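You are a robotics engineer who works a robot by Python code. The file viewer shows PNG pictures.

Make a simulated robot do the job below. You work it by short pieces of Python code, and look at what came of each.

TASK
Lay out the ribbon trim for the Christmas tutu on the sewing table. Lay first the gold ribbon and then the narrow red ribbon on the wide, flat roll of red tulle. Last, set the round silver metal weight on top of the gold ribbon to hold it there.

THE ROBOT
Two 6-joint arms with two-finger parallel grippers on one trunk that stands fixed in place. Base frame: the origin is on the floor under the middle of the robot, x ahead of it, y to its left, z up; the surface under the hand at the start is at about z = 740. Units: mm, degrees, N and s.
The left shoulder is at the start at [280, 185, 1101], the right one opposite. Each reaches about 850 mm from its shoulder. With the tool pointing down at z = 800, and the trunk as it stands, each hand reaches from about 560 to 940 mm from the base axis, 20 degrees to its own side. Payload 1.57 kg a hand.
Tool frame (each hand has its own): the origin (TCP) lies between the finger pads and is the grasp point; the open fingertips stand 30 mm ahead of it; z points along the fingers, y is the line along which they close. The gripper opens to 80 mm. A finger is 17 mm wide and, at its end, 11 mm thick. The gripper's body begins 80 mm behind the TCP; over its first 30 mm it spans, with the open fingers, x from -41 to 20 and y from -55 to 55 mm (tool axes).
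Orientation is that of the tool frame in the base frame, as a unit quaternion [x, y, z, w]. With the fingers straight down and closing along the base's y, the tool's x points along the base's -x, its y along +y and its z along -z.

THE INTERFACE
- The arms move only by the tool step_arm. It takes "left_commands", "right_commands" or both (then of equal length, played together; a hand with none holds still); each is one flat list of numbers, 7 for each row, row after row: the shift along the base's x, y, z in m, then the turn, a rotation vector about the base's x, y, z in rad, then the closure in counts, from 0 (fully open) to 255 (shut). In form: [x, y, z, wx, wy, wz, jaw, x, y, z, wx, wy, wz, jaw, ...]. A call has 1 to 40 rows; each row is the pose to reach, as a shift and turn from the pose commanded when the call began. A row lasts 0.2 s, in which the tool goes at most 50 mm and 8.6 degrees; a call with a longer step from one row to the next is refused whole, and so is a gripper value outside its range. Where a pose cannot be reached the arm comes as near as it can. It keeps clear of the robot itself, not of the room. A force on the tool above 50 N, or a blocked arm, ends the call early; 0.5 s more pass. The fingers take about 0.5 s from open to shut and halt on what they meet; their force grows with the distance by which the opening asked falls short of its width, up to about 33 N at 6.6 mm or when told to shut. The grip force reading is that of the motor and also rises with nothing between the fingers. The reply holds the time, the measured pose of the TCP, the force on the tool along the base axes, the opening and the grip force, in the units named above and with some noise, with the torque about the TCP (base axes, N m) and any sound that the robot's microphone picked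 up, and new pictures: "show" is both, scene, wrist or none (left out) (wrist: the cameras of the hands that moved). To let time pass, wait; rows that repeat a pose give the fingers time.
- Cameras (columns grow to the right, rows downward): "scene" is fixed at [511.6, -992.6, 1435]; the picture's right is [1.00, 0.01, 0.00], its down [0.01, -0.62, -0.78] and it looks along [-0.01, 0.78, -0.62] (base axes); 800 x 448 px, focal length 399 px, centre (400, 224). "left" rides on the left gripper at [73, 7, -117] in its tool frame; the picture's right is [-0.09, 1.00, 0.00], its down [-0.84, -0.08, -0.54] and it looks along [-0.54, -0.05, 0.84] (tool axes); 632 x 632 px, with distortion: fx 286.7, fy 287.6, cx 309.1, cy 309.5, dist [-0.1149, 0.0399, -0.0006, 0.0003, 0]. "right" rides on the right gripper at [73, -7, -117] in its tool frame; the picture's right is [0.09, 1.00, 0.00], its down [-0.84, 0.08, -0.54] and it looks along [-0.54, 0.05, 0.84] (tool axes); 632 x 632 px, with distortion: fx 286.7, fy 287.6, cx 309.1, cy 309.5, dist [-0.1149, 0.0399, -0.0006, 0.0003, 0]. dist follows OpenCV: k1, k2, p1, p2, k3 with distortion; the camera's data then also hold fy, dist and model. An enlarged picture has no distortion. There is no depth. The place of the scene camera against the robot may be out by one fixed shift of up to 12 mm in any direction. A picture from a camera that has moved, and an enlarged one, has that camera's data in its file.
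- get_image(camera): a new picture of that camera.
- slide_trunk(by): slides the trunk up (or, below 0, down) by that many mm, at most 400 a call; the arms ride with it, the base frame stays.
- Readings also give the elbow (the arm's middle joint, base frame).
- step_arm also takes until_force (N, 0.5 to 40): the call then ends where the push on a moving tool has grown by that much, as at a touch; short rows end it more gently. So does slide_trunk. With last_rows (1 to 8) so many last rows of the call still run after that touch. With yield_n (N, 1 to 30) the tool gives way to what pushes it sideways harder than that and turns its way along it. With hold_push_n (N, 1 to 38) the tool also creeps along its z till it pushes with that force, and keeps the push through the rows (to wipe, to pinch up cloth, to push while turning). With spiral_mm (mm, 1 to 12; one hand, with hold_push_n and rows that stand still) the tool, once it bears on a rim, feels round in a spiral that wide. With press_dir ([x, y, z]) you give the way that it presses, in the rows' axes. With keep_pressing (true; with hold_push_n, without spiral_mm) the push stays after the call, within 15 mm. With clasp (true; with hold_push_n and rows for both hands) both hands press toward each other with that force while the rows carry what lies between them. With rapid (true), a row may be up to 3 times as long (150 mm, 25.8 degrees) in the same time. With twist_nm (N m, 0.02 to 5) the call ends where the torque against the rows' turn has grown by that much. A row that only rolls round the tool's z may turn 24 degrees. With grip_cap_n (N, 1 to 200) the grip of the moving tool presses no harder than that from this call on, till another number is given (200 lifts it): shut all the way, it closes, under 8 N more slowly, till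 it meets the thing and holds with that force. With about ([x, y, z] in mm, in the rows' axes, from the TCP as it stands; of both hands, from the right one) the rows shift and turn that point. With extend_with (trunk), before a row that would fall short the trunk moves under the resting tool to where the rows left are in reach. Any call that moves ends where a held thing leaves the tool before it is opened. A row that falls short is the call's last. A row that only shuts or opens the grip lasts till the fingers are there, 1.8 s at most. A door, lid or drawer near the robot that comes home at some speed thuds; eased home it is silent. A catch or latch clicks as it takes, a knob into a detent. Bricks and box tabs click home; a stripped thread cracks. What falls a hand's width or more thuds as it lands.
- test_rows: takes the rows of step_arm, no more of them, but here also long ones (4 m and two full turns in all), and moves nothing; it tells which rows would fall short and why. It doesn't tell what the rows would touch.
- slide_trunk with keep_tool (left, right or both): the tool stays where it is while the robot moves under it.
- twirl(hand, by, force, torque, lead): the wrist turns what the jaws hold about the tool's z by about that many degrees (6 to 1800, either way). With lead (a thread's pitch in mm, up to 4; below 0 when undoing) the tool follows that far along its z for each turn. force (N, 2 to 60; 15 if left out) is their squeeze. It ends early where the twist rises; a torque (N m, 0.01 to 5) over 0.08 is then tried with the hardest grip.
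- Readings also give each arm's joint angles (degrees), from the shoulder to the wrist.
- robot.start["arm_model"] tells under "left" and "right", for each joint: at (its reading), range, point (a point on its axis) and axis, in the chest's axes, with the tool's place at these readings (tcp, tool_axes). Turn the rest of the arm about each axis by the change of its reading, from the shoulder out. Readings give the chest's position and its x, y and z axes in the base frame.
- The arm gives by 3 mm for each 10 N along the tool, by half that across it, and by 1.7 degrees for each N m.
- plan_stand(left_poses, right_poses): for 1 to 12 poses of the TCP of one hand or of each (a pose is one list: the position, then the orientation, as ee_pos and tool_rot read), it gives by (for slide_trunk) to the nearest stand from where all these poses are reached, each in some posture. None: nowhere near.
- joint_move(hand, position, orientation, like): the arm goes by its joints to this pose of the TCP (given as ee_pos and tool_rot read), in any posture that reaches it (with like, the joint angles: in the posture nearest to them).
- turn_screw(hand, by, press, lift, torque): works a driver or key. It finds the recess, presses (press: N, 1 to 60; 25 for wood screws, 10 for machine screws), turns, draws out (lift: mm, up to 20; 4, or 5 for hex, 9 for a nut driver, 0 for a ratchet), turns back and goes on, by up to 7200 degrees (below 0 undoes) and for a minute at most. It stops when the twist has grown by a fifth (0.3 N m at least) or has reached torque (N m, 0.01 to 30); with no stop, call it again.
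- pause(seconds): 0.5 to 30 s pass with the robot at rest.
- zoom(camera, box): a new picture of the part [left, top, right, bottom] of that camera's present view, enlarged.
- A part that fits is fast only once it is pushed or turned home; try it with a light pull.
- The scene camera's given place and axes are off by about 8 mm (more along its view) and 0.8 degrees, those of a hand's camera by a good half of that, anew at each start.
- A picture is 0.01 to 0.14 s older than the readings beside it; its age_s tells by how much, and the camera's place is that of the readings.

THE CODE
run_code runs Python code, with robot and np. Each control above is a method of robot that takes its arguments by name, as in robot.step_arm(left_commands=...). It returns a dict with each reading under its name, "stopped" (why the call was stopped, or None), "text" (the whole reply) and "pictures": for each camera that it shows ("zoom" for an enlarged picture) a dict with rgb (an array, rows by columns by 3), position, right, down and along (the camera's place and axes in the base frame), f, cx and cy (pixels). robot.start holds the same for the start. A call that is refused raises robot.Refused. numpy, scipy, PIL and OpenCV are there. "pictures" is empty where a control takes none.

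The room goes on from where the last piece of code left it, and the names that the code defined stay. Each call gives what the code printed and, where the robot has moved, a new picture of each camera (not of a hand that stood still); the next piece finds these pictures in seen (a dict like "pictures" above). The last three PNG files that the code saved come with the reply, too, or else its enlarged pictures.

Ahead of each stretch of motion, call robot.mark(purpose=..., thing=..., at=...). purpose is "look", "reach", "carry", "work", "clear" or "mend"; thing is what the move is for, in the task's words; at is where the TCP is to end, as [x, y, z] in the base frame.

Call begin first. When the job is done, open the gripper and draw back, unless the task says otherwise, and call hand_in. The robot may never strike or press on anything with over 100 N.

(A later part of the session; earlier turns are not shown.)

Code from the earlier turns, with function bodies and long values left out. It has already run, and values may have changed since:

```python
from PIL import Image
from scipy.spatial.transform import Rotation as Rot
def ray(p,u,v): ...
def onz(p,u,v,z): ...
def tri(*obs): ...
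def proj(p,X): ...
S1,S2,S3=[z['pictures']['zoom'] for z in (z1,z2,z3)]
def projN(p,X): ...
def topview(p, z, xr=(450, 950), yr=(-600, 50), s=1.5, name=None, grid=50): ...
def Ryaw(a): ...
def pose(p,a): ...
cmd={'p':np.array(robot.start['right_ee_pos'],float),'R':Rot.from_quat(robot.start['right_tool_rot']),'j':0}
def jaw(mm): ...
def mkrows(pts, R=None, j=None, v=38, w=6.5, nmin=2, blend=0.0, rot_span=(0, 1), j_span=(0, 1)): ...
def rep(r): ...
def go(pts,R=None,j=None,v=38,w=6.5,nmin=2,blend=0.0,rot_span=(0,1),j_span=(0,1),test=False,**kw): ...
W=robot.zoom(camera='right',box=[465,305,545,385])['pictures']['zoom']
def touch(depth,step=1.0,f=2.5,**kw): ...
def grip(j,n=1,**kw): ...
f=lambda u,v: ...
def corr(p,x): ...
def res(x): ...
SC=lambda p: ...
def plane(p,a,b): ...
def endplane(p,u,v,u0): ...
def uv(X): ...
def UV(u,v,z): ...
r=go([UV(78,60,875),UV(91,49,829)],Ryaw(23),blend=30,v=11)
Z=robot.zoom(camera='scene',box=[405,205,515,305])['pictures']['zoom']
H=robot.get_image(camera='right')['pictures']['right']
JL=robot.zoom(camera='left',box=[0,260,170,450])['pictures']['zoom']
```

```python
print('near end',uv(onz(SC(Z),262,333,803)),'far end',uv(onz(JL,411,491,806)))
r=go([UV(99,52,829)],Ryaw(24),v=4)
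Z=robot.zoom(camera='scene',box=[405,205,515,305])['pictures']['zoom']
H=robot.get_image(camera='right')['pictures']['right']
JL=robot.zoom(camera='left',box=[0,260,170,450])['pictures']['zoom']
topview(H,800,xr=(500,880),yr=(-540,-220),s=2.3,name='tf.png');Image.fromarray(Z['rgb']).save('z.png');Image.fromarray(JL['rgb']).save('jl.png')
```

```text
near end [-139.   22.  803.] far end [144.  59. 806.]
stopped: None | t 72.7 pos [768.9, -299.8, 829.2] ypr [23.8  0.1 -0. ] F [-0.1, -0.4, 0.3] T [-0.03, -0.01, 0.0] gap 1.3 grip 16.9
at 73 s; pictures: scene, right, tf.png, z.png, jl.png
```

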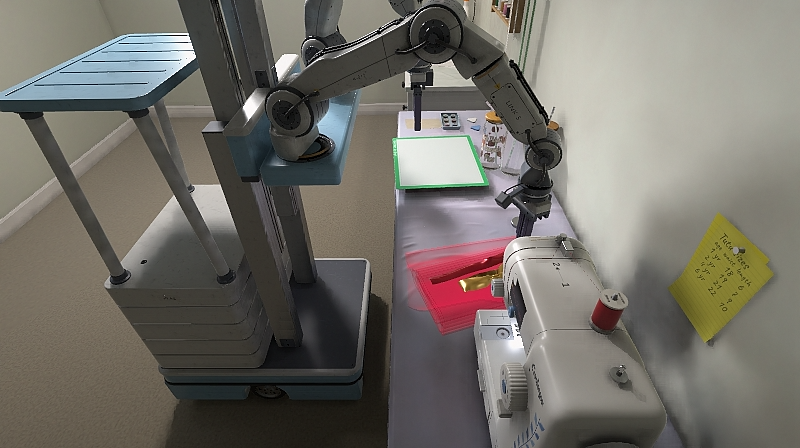

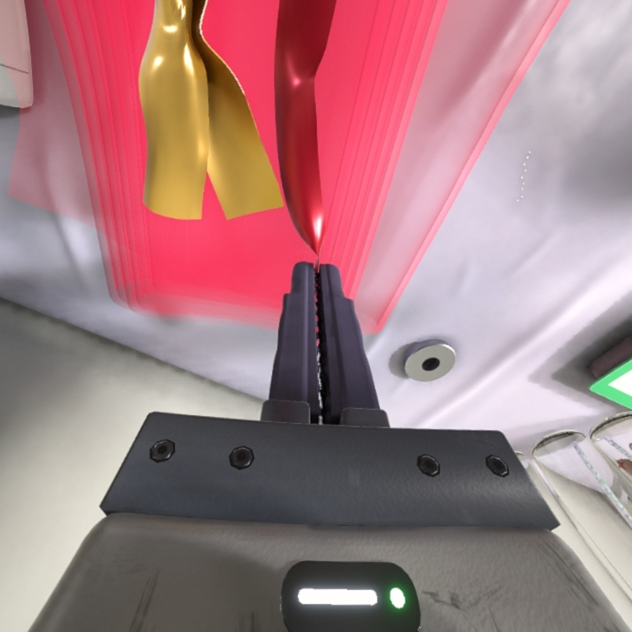

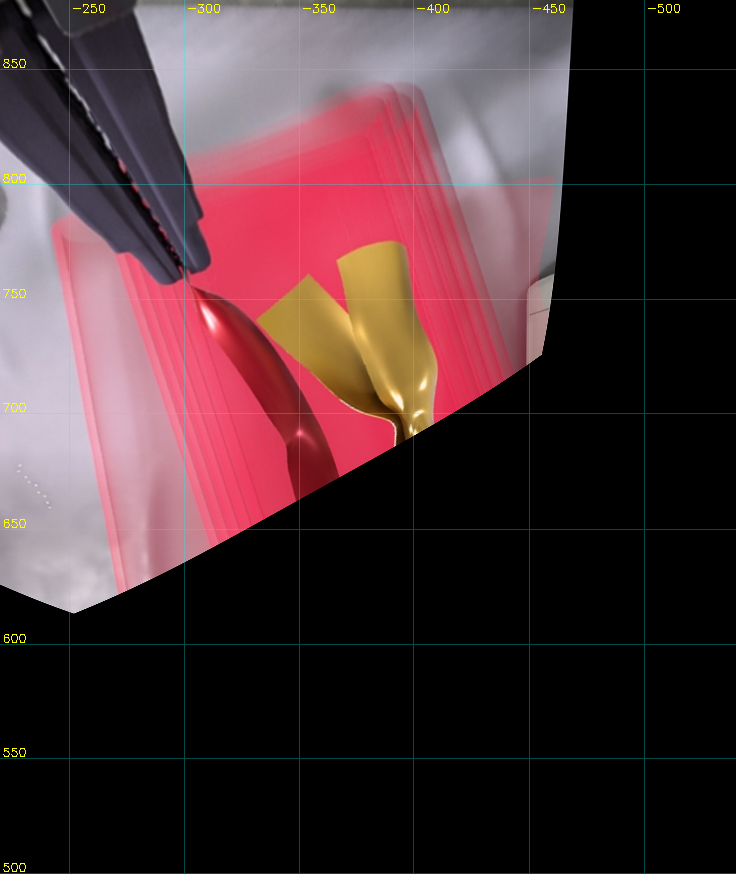

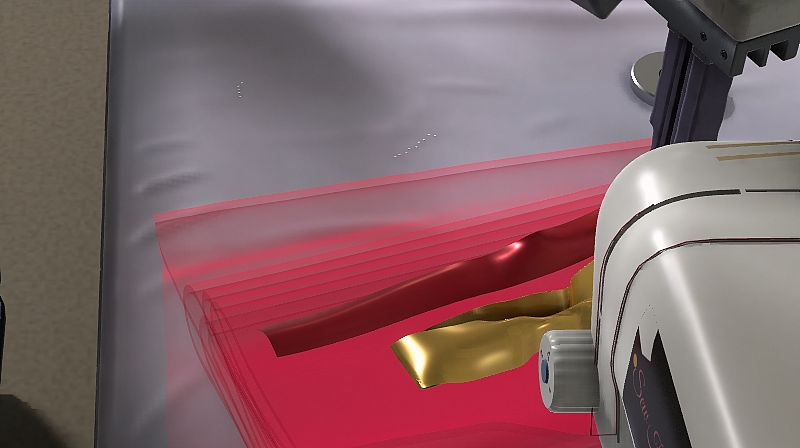

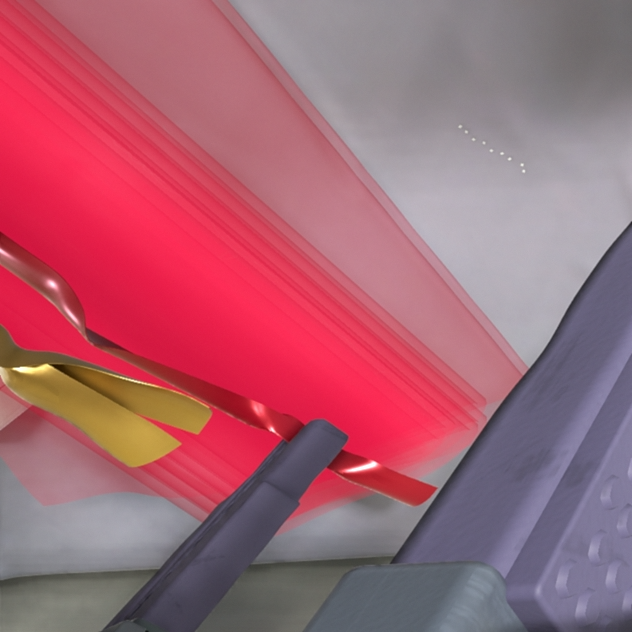

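```python
p0=cmd['p'].copy()
robot.mark(purpose='clear',thing='narrow red ribbon',at=[float(p0[0]),float(p0[1]),880])
r=grip(jaw(36),show='wrist')
Image.fromarray(r['pictures']['right']['rgb']).save('open.png')
r=go([p0+[0,0,35],p0+[4,14,58]],Ryaw(19),j=jaw(50),blend=20,v=20,rot_span=(0.5,1),j_span=(0.4,1))
Z=robot.zoom(camera='scene',box=[405,205,515,305])['pictures']['zoom']
JL=robot.zoom(camera='left',box=[0,260,170,450])['pictures']['zoom']
Image.fromarray(Z['rgb']).save('z.png');Image.fromarray(JL['rgb']).save('jl.png')
```

```text
stopped: None | t 73.3 pos [769.0, -299.7, 829.1] ypr [23.8  0.1 -0. ] F [-0.6, 0.8, 0.5] T [-0.02, -0.02, 0.01] gap 35.7 grip 0.1
stopped: None | t 74.7 pos [772.4, -284.0, 886.7] ypr [18.9  0.1 -0. ] F [0.3, 0.4, -0.5] T [0.0, 0.0, 0.03] gap 50.1 grip 0.0
at 75 s; pictures: scene, right, open.png, z.png, jl.png
```

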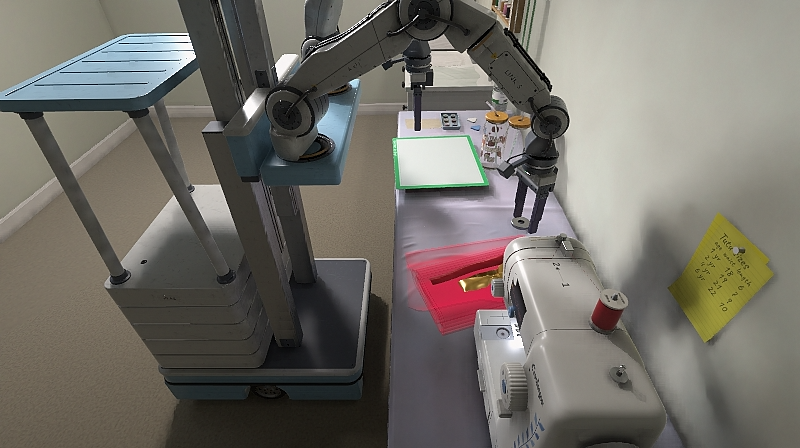

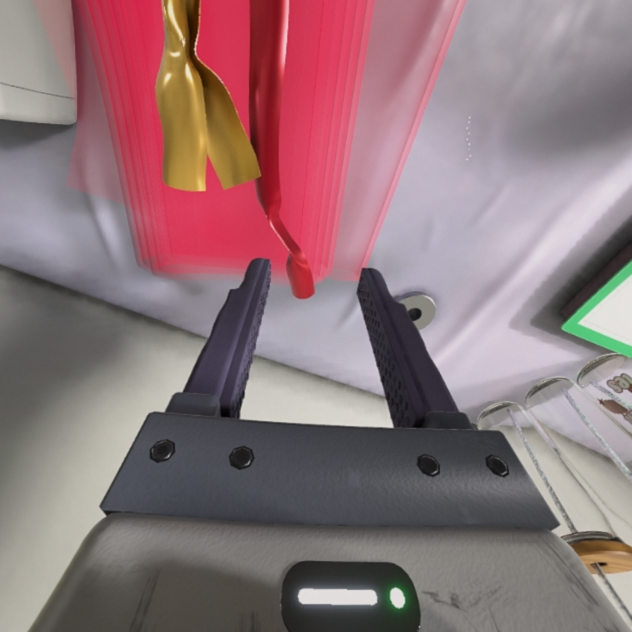

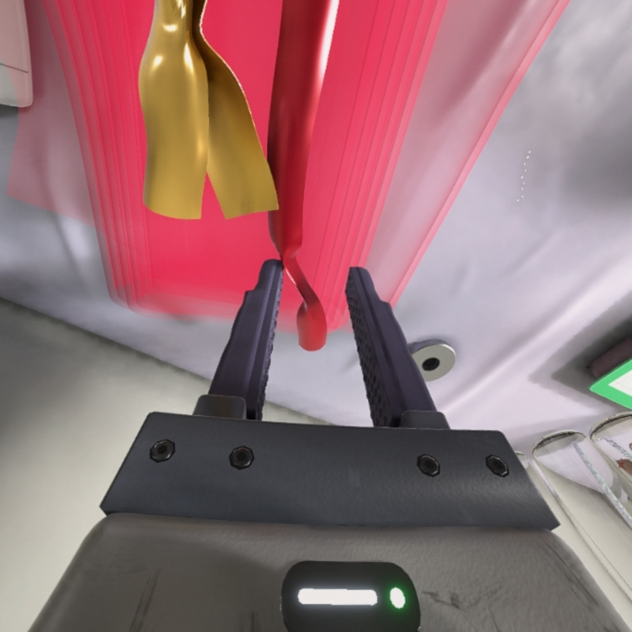

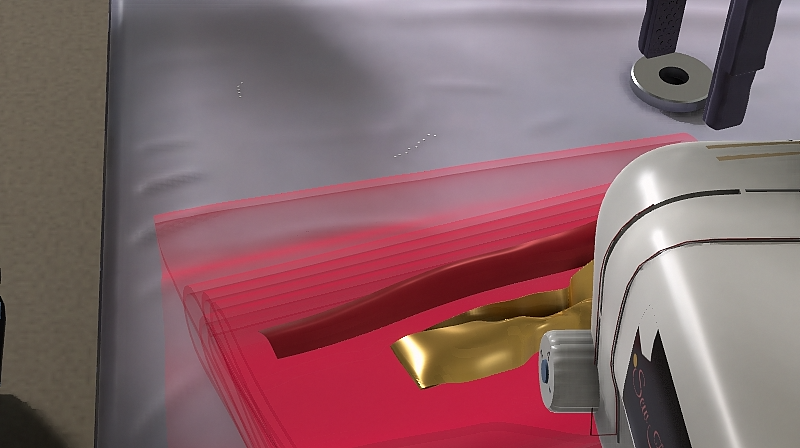

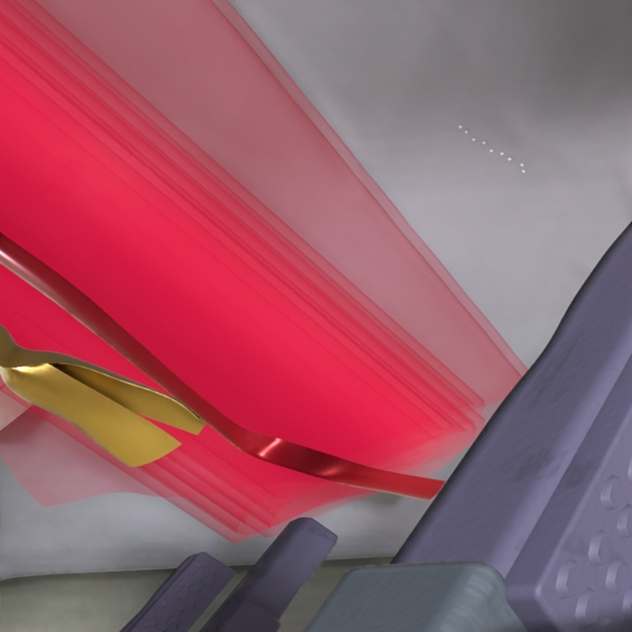

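```python
M=seen['right']
print('red far end',uv(onz(M,303,297,801)))
robot.mark(purpose='reach',thing='round silver metal weight',at=[815,-141,772])
r=go([(815,-142,875),(815,-142,795)],Ryaw(0),j=jaw(68),blend=50,v=28,rot_span=(0,0.8),j_span=(0,0.7),grip_cap_n=25)
N=robot.zoom(camera='right',box=[220,160,420,360])['pictures']['zoom']
```

```text
red far end [152.  66. 801.]
stopped: None | t 77.2 pos [816.7, -141.5, 794.9] ypr [0.1 0.  0.2] F [0.1, -0.7, -0.1] T [-0.03, 0.0, 0.03] gap 68.8 grip 0.0
at 77 s; pictures: scene, right, 123_zoom.png
```

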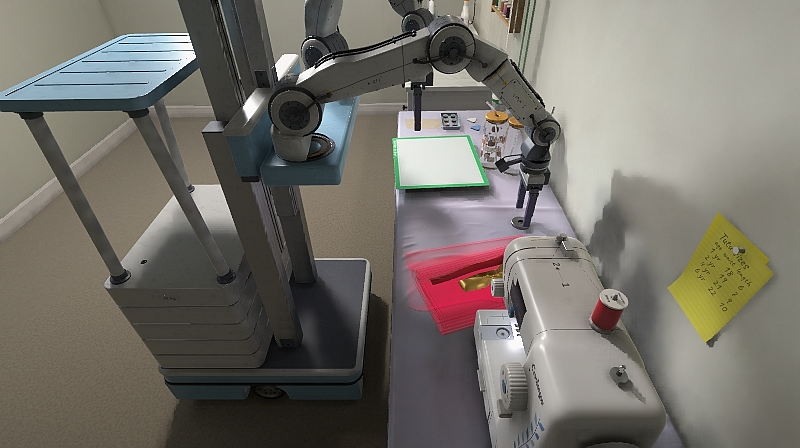

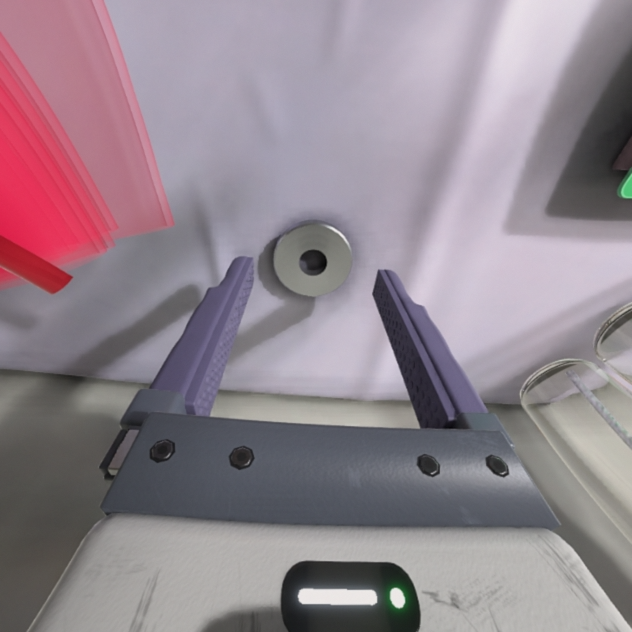

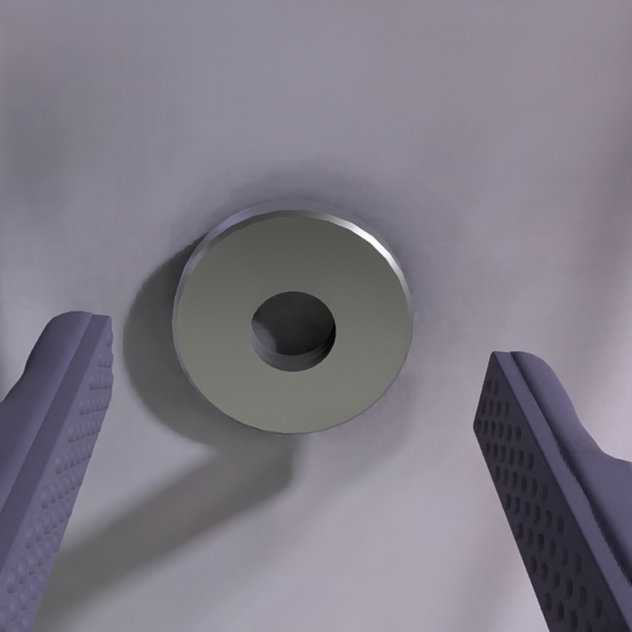

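```python
w=onz(N,293.5,331,749);print(w.round(1),onz(N,173,325,749).round(1),onz(N,413,325,749).round(1))
tz=r['right_ee_pos'][2]-30
tips=[onz(N,u,v,tz) for u,v in [(111,317),(113,390),(494,352),(473,427)]];print(np.round(tips,1),np.mean(tips,0).round(1),r['right_ee_pos'])
O=seen['right']
print('red far end',tri((O,63,285),(M,303,297)),uv(tri((O,63,285),(M,303,297))[0]))
```

```text
[ 814.9 -137.6  749. ] [ 815.9 -162.1  749. ] [ 811.4 -113.6  749. ]
[[ 808.4 -171.9  764.9]
 [ 823.3 -171.7  764.9]
 [ 808.8 -100.8  764.9]
 [ 825.1 -101.3  764.9]] [ 816.4 -136.4  764.9] [816.7, -141.5, 794.9]
red far end (array([ 820.7, -267.7,  790.7]), [1.0, 1.0]) [157.  67. 791.]
at 77 s; pictures: none, as the robot has not moved
```

```python
r=go([(815,-142.8,772)],v=7,until_force=5)
if r['right_ee_pos'][2]<773.5:
    r=grip(255,n=2)
```

```text
stopped: None | t 78.6 pos [815.1, -142.2, 773.3] ypr [0.1 0.  0.2] F [-0.9, 0.2, 0.3] T [0.0, -0.01, -0.01] gap 68.8 grip 0.1
stopped: None | t 79.8 pos [814.6, -142.3, 773.0] ypr [0.1 0.  0.2] F [-0.1, -0.3, 0.2] T [-0.01, 0.0, 0.0] gap 49.2 grip 22.3
at 80 s; pictures: scene, right
```

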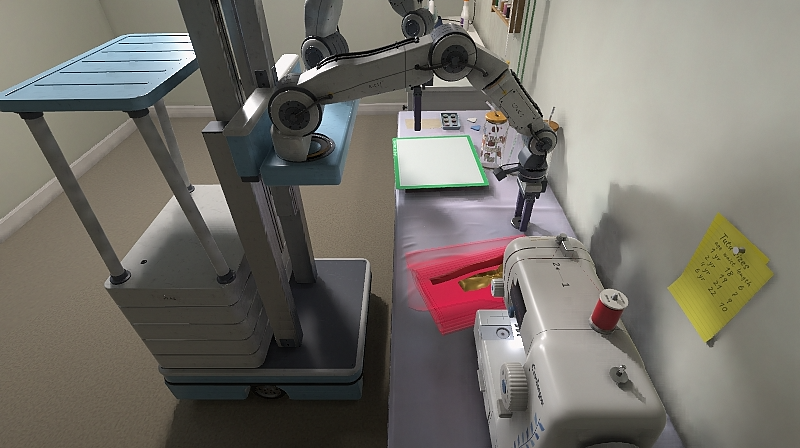

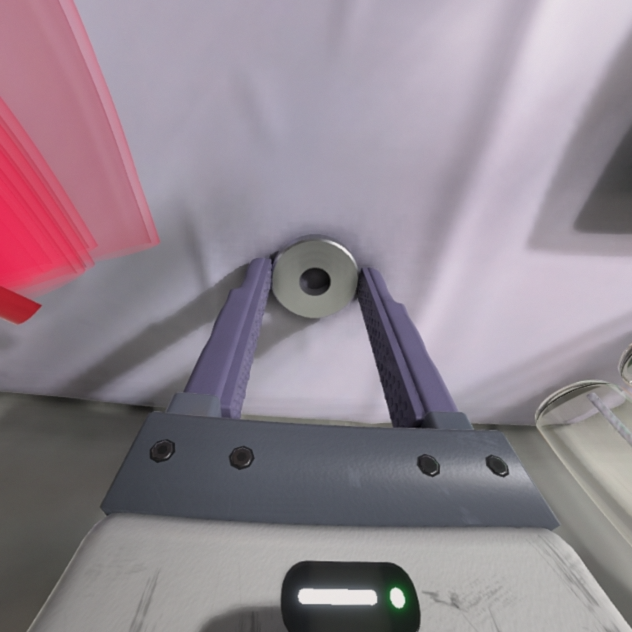

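```python
robot.mark(purpose='carry',thing='round silver metal weight',at=[726,-392,832])
r=go([(815,-143,872),(726,-392,862)],blend=55,v=26)
Q=robot.get_image(camera='right')['pictures']['right']
topview(Q,803,xr=(590,830),yr=(-480,-280),s=3.5,grid=20,name='tq.png');
```

```text
stopped: stopped in row 9 (right hand): the held thing left the tool; the commanded pose is now the measured one | t 82.1 pos [784.2, -224.6, 870.0] ypr [ 0.   0.1 -0. ] F [0.2, -0.1, 1.0] T [-0.06, 0.03, 0.04] gap 16.8 grip 0.1
at 82 s; pictures: scene, right, tq.png
```

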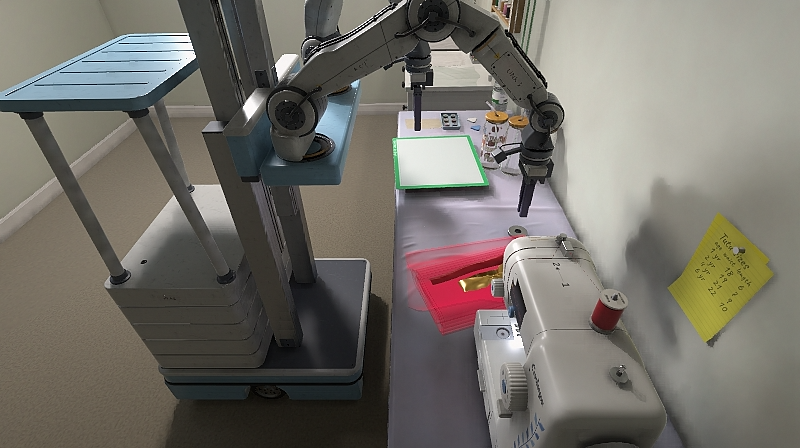

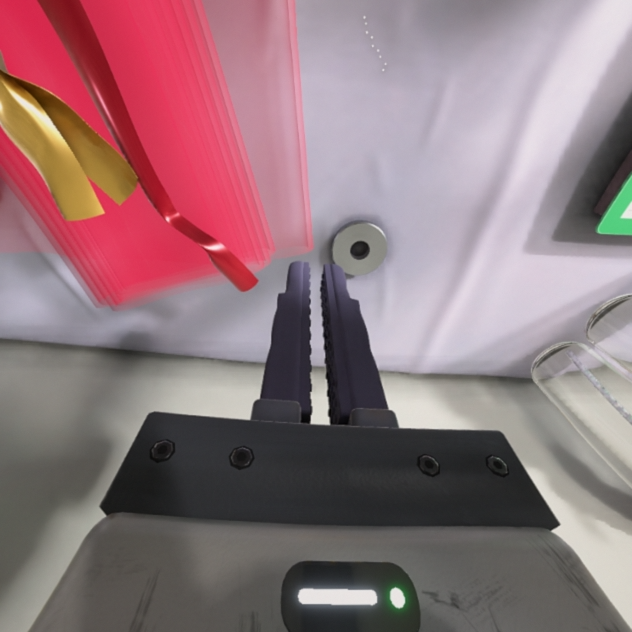

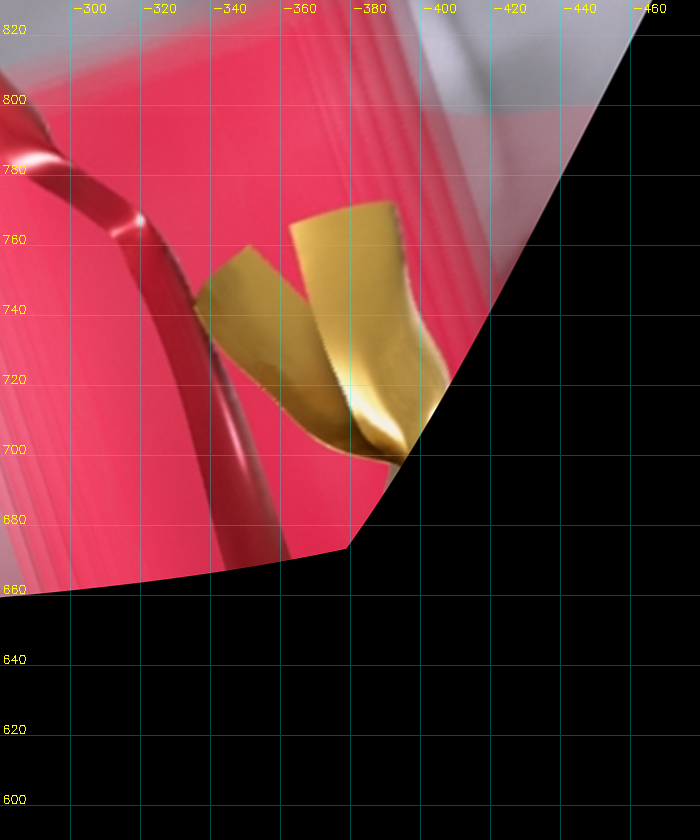

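```python
print(r['text'][-400:])
cmd.update(p=np.array(r['right_ee_pos'],float),R=Rot.from_quat(r['right_tool_rot']),j=jaw(r['right_finger_gap']))
N=robot.zoom(camera='right',box=[270,190,410,320])['pictures']['zoom']
Z=robot.zoom(camera='scene',box=[490,210,545,250])['pictures']['zoom']
print('weight',onz(Q,360,249,749).round(1),'flap edge',[onz(Q,u,v,752).round(0) for u,v in [(312,250),(307,170),(302,90)]])
# thickness from the earlier close view
top=onz(W,300,188,748.7);o,d=ray(W,292,155);t=np.linalg.norm((top-o)[:2])/np.linalg.norm(d[:2]);print('rim height',748.7-(o+t*d)[2])
```

```text
[4.5, 51.0, 0.0, 85.1, 0.0, 44.0, -4.5]
right_elbow: [556.5, -206.3, 1277.7]
right joints allow a turn about the tool's z of: [170.0, -160.0]
trunk travel left (down, up): [-696.0, 294.0]
chest position: [280.4, 0.7, 1100.2]
chest axes: [[1.0, 0.0, -0.0001], [0.0, 1.0, 0.0], [0.0001, 0.0, 1.0]]
stopped in row 9 (right hand): the held thing left the tool; the commanded pose is now the measured one
weight [ 796.5 -179.1  749. ] flap edge [array([ 800., -221.,  752.]), array([ 737., -231.,  752.]), array([ 686., -239.,  752.])]
rim height 5.320115180725111
at 82 s; pictures: 131_zoom.png, 132_zoom.png
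```

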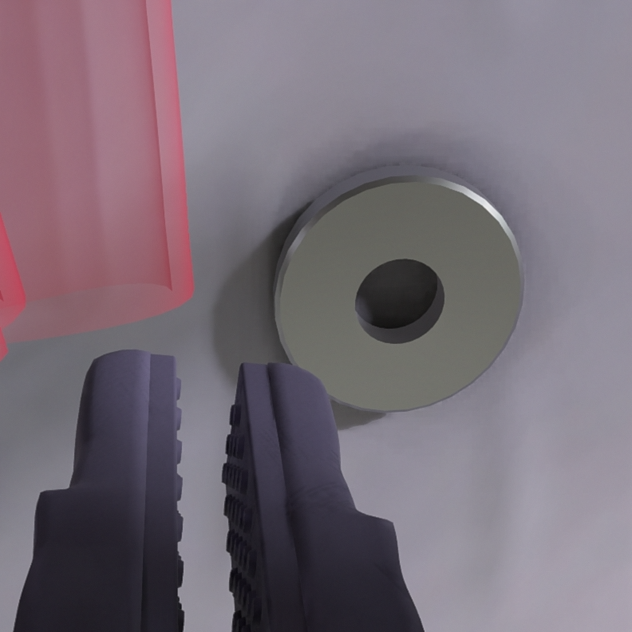

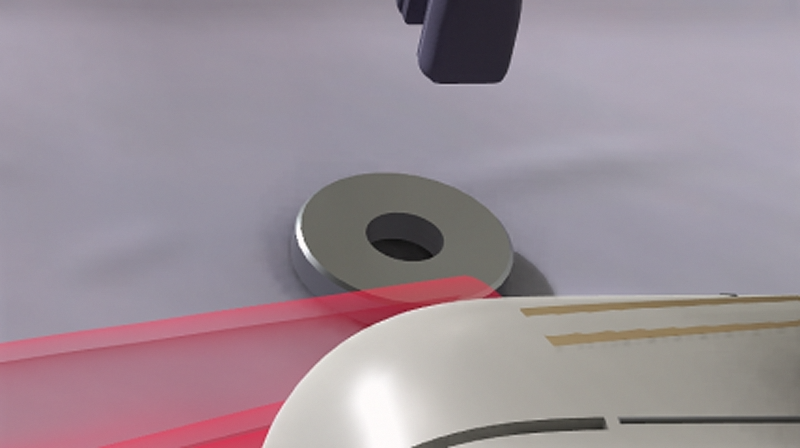

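```python
dw=onz(SC(Z),405,236,748)-onz(SC(S3),409,285,748);w1=np.array([814.7,-142.5,748])+dw
w2=onz(N,399.5,301,748)+[0,-6,0]
print(w1.round(1),w2.round(1))
w=(w1+w2)/2
robot.mark(purpose='mend',thing='round silver metal weight',at=[float(w[0]),float(w[1]),770])
r=go([(w[0],w[1],835),(w[0],w[1],795)],Ryaw(55),j=jaw(66),blend=25,v=14,w=8,rot_span=(0,0.85),j_span=(0,0.6),grip_cap_n=200)
N=robot.zoom(camera='right',box=[200,150,420,370])['pictures']['zoom']
```

```text
[ 797.7 -181.7  748. ] [ 798.  -184.8  748. ]
stopped: None | t 85.2 pos [795.5, -183.4, 794.3] ypr [54.9 -0.1 -0.1] F [-0.3, 0.7, 0.3] T [0.04, -0.04, 0.03] gap 66.2 grip 0.0
at 85 s; pictures: scene, right, 134_zoom.png
```

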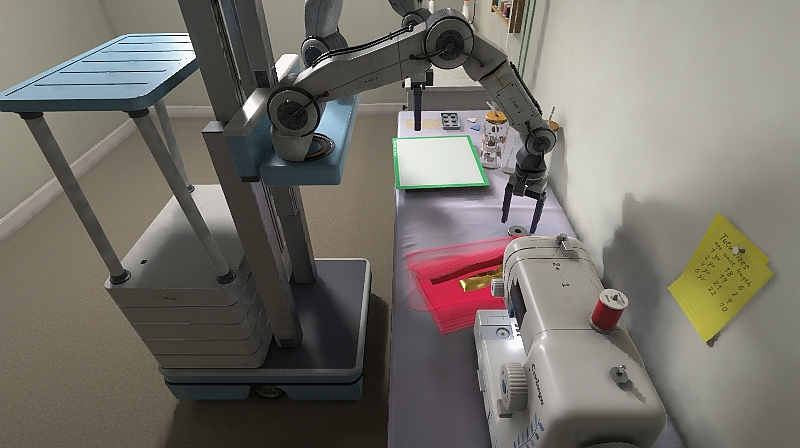

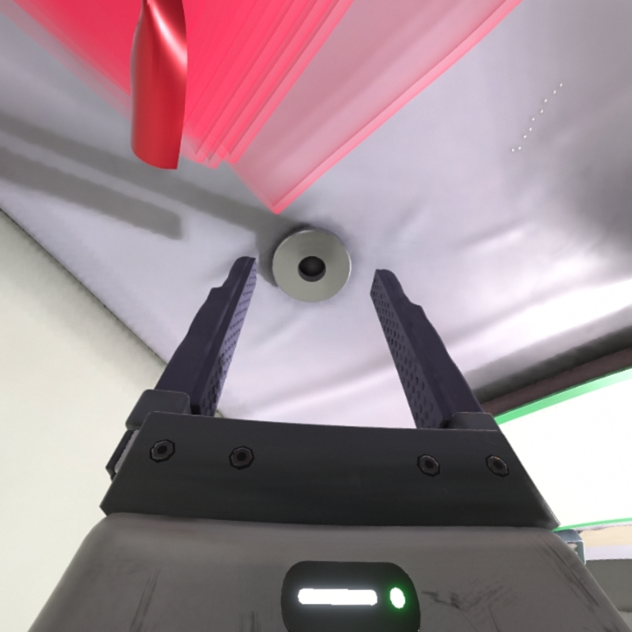

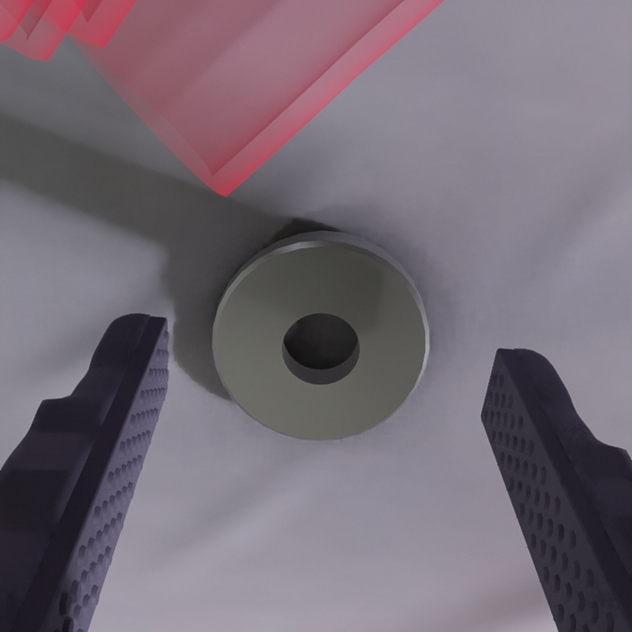

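```python
tz=r['right_ee_pos'][2]-30
tips=np.mean([onz(N,u,v,tz) for u,v in [(167,318),(168,383),(500,349),(481,418)]],0)
wc=onz(N,321,348,748.5);wt=wc[:2]-tips[:2]+np.array(r['right_ee_pos'][:2]);print(wc.round(1),tips.round(1),wt.round(1),cmd['p'])
r=go([(wt[0],wt[1],776)],v=8)
r=touch(10,f=3)
```

```text
[ 794.9 -179.5  748.5] [ 791.9 -180.8  764.3] [ 798.5 -182.1] [ 797.84802345 -183.26323919  795.        ]
stopped: None | t 86.1 pos [797.7, -182.8, 775.0] ypr [54.8 -0.1 -0.1] F [-0.6, 0.0, -0.4] T [0.0, 0.0, 0.0] gap 66.2 grip 0.0
stopped: stopped in row 9 (right hand): the force on the tool changed by as much as was asked; the commanded pose now lies on the row's line, as far along as the tool got | t 88.3 pos [798.0, -181.6, 770.8] ypr [54.9 -0.1 -0.2] F [0.4, 0.3, 1.2] T [0.03, 0.03, 0.0] gap 66.1 grip 0.1
at 88 s; pictures: scene, right
```

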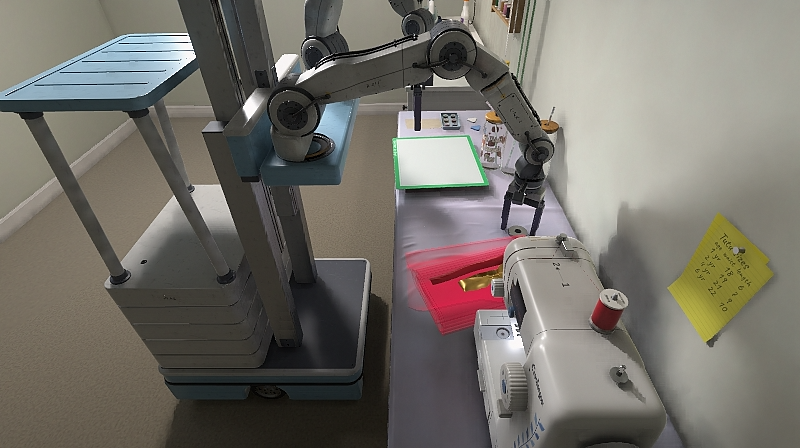

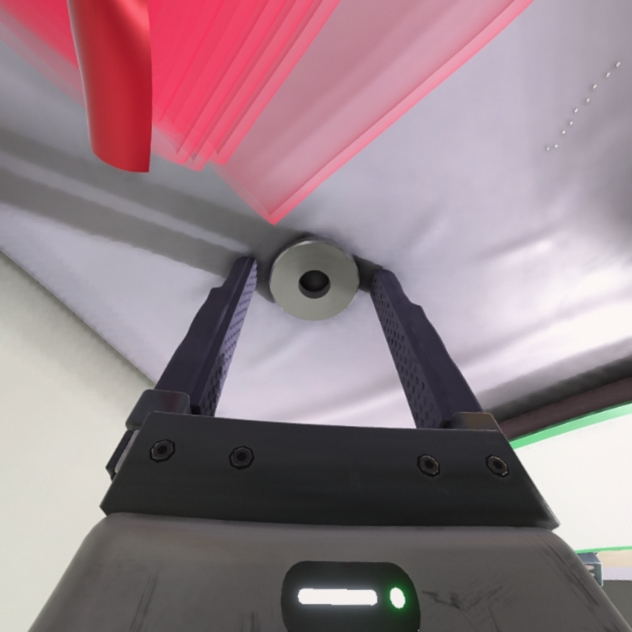

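```python
rows=[]
for j in (jaw(56),jaw(47),255): rows+=[0,0,-0.0003,0,0,0,float(j)]
r=robot.step_arm(right_commands=rows);cmd['j']=255;cmd['p'][2]-=0.3;rep(r)
Na=robot.zoom(camera='right',box=[250,215,380,345])['pictures']['zoom']
robot.mark(purpose='carry',thing='round silver metal weight',at=[724,-392,830])
r=go([cmd['p']+[0,0,20]],v=6)
Nb=robot.zoom(camera='right',box=[250,215,380,345])['pictures']['zoom']
Zb=robot.zoom(camera='scene',box=[490,205,545,245])['pictures']['zoom']
```

```text
stopped: None | t 89.6 pos [798.7, -181.7, 770.1] ypr [54.9  0.  -0.2] F [0.8, 0.7, 0.2] T [-0.01, 0.03, 0.0] gap 47.6 grip 32.3
stopped: None | t 90.8 pos [796.9, -181.4, 789.8] ypr [54.9  0.2 -0.2] F [1.1, 0.5, -0.5] T [0.0, 0.02, -0.01] gap 47.6 grip 32.5
at 91 s; pictures: scene, right, 140_zoom.png, 142_zoom.png, 143_zoom.png
```

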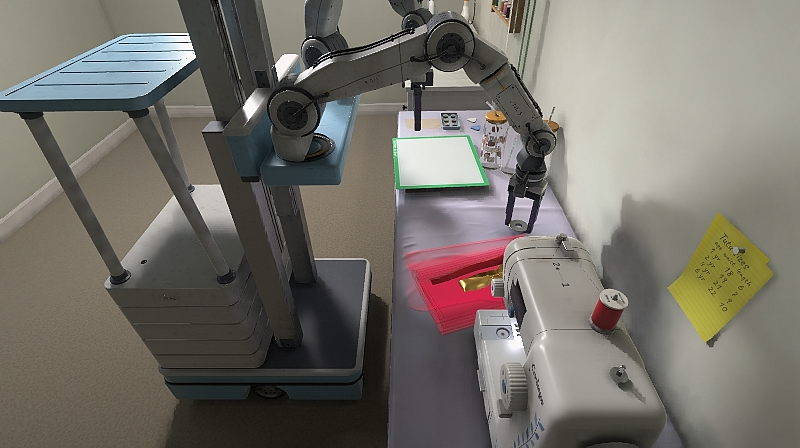

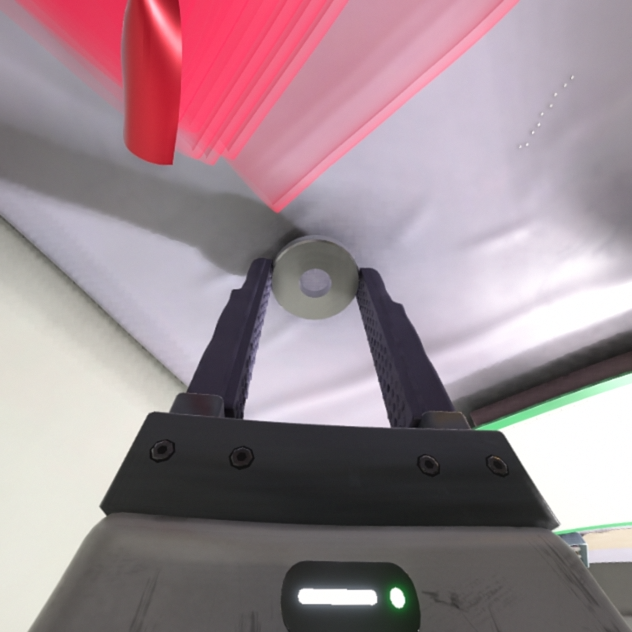

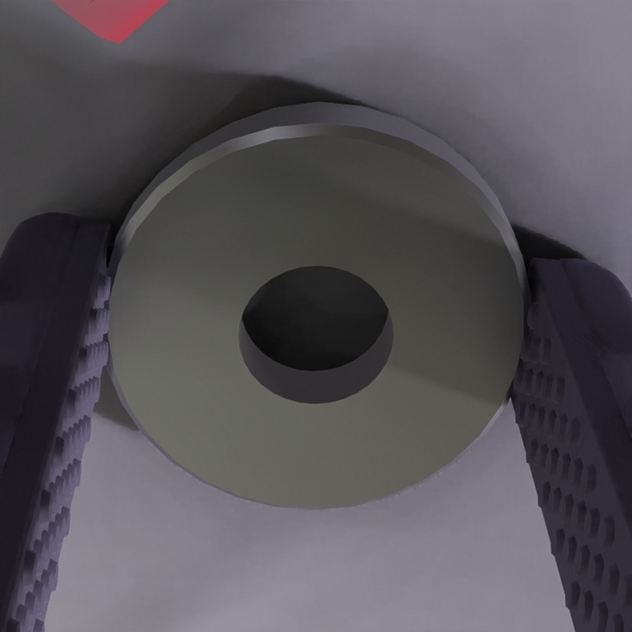

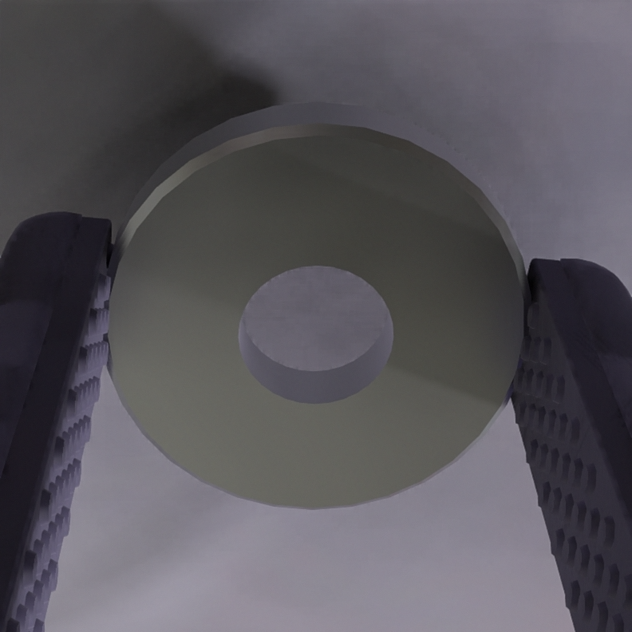

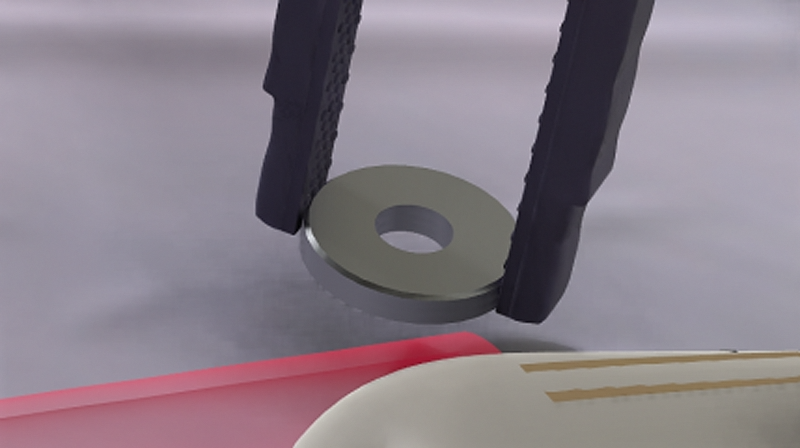

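```python
r=go([(797,-183,864),(724,-391,856)],Ryaw(24),blend=40,v=20,rot_span=(0.2,1))
Q=robot.get_image(camera='right')['pictures']['right']
topview(Q,803,xr=(590,830),yr=(-480,-280),s=3.5,grid=20,name='tq.png');
```

```text
stopped: None | t 95.0 pos [723.0, -391.9, 857.1] ypr [24.5 -0.1  0.1] F [0.0, -0.5, -1.7] T [0.01, 0.01, -0.02] gap 47.6 grip 32.6
at 95 s; pictures: scene, right, tq.png
```

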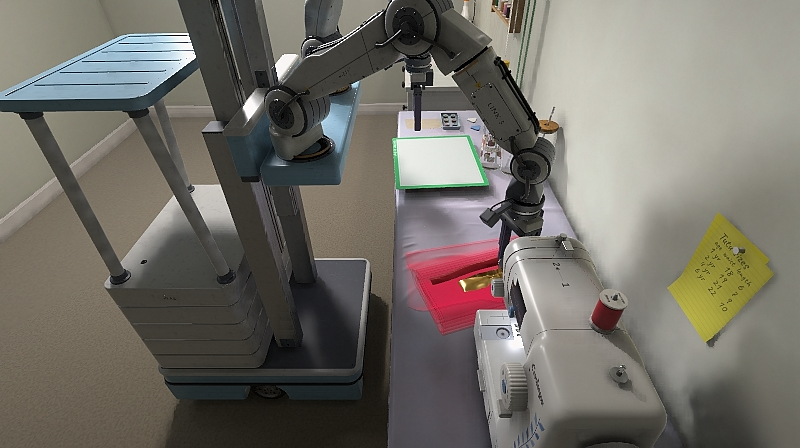

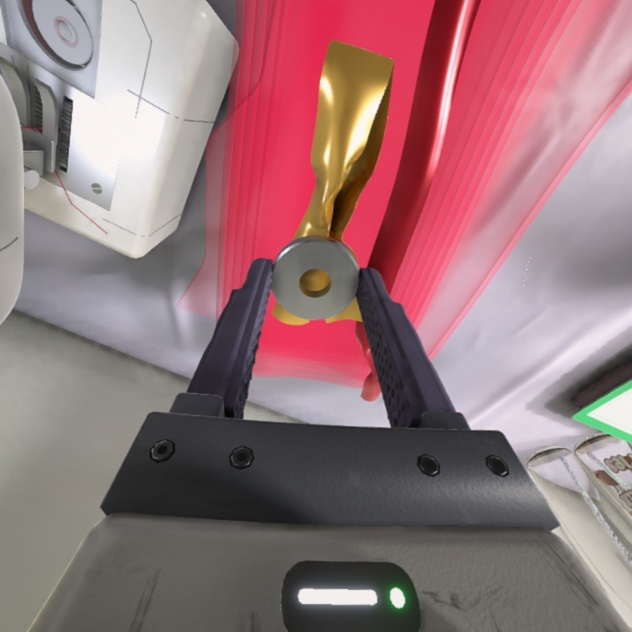

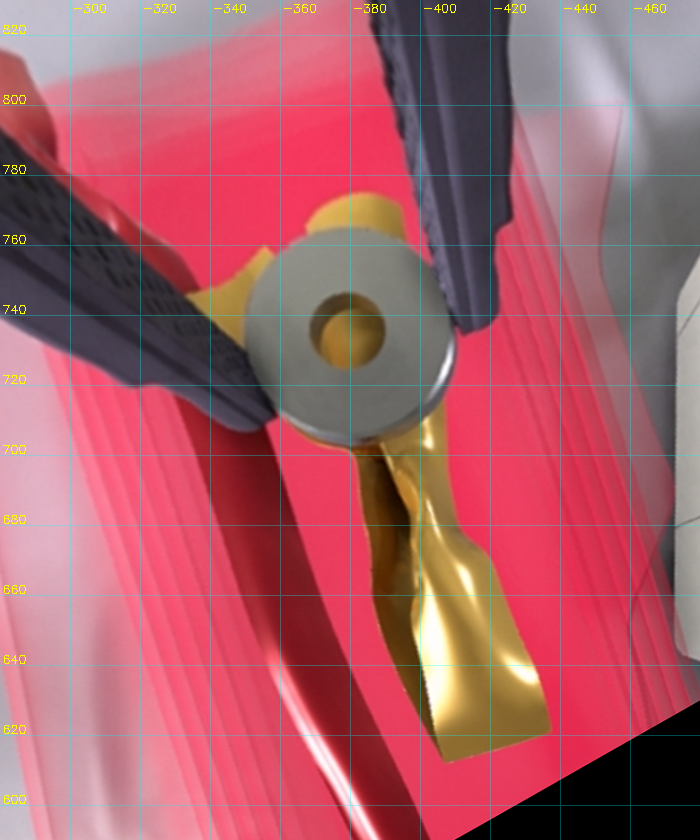

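```python
print(onz(Q,315,283,835).round(1))
r=go([(726,-391,842)],v=7)
r=touch(24,step=1.2,f=3)
N=robot.zoom(camera='right',box=[210,160,430,380])['pictures']['zoom']
JL=robot.zoom(camera='left',box=[0,320,110,440])['pictures']['zoom']
```

```text
[ 721.2 -388.1  835. ]
stopped: None | t 95.9 pos [723.7, -391.2, 841.5] ypr [24.5  0.   0.1] F [0.2, 0.8, -0.7] T [0.0, -0.01, -0.01] gap 47.6 grip 32.6
stopped: None | t 100.5 pos [724.3, -391.0, 818.1] ypr [24.5 -0.1  0.1] F [0.9, -0.8, -0.4] T [-0.03, 0.02, -0.01] gap 47.6 grip 32.4
at 101 s; pictures: scene, right, 150_zoom.png, 151_zoom.png
```

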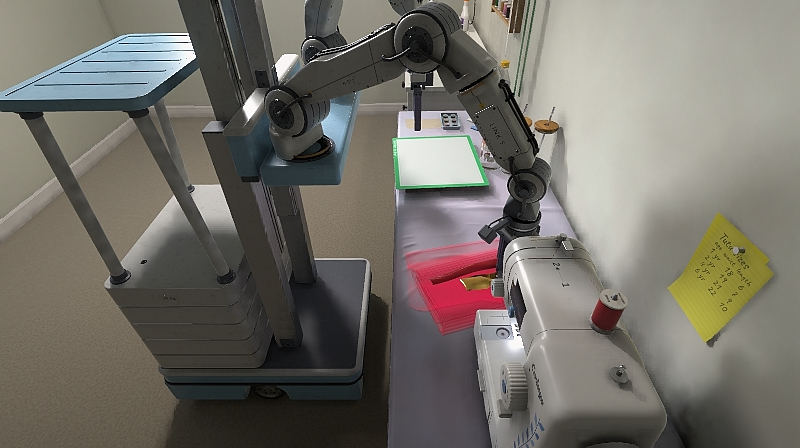

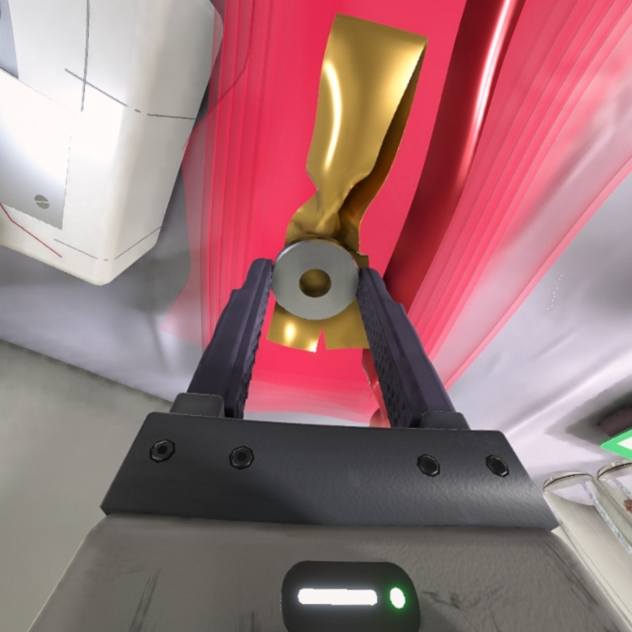

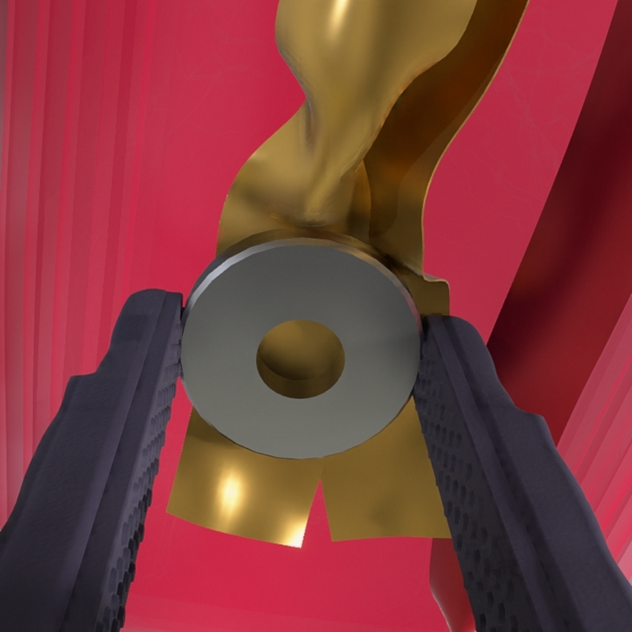

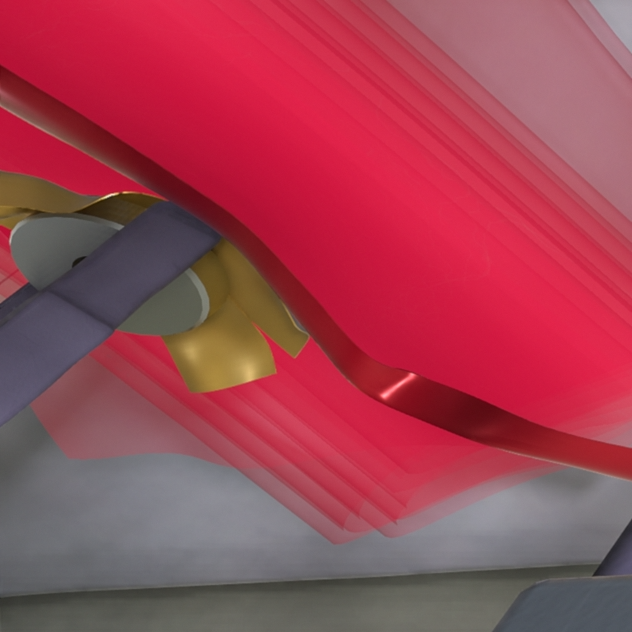

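```python
r=robot.pause(seconds=0.8);rep(r)
print([l for l in r['text'].splitlines() if 'force' in l or 'mean' in l])
```

```text
stopped: None | t 101.3 pos [724.6, -391.0, 817.9] ypr [24.5 -0.1  0.1] F [-0.9, 0.4, -1.6] T [-0.01, 0.02, -0.01] gap 47.6 grip 32.9
['left_force: [0.4, -0.2, 0.4]', 'left_mean force: [0.12, -0.2, -0.04]', 'left_grasp_force: 0.0', 'right_force: [-0.9, 0.4, -1.6]', 'right_mean force: [-0.08, -0.22, -0.64]', 'right_grasp_force: 32.9']
at 102 s; pictures: scene
```

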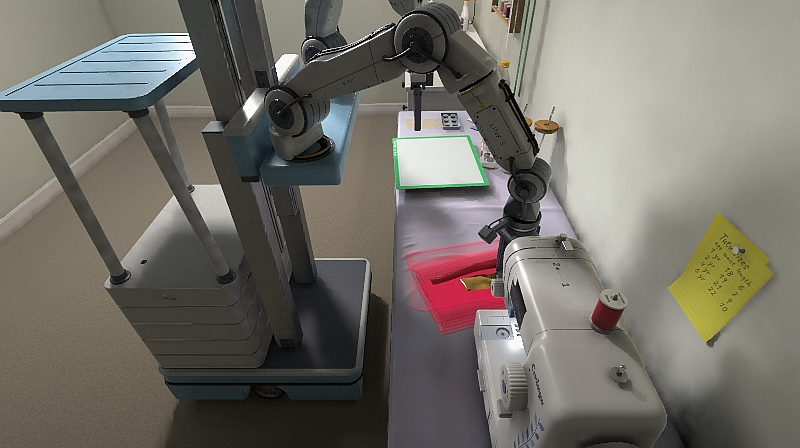

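```python
def sink(d,n=5,hold=4):
    rows=[]
    for k in list(range(1,n+1))+[n]*hold: rows+=[0,0,-d*k/n/1000,0,0,0,cmd['j']]
    r=robot.step_arm(right_commands=[float(x) for x in rows],until_force=3)
    cmd['p'][2]=r['right_ee_pos'][2] if r['stopped'] else cmd['p'][2]-d
    rep(r);print(r.get('right_mean force'));return r
r=sink(7)
N=robot.zoom(camera='right',box=[210,160,430,380])['pictures']['zoom']
JL=robot.zoom(camera='left',box=[0,300,140,440])['pictures']['zoom']
Z=robot.zoom(camera='scene',box=[400,230,520,340])['pictures']['zoom']
```

```text
stopped: None | t 103.6 pos [725.3, -391.9, 810.8] ypr [24.5 -0.1  0.1] F [0.1, 0.0, -1.7] T [0.02, 0.0, -0.01] gap 47.6 grip 32.5
[0.09, 0.0, -0.75]
at 104 s; pictures: scene, right, 156_zoom.png, 157_zoom.png, 158_zoom.png
```

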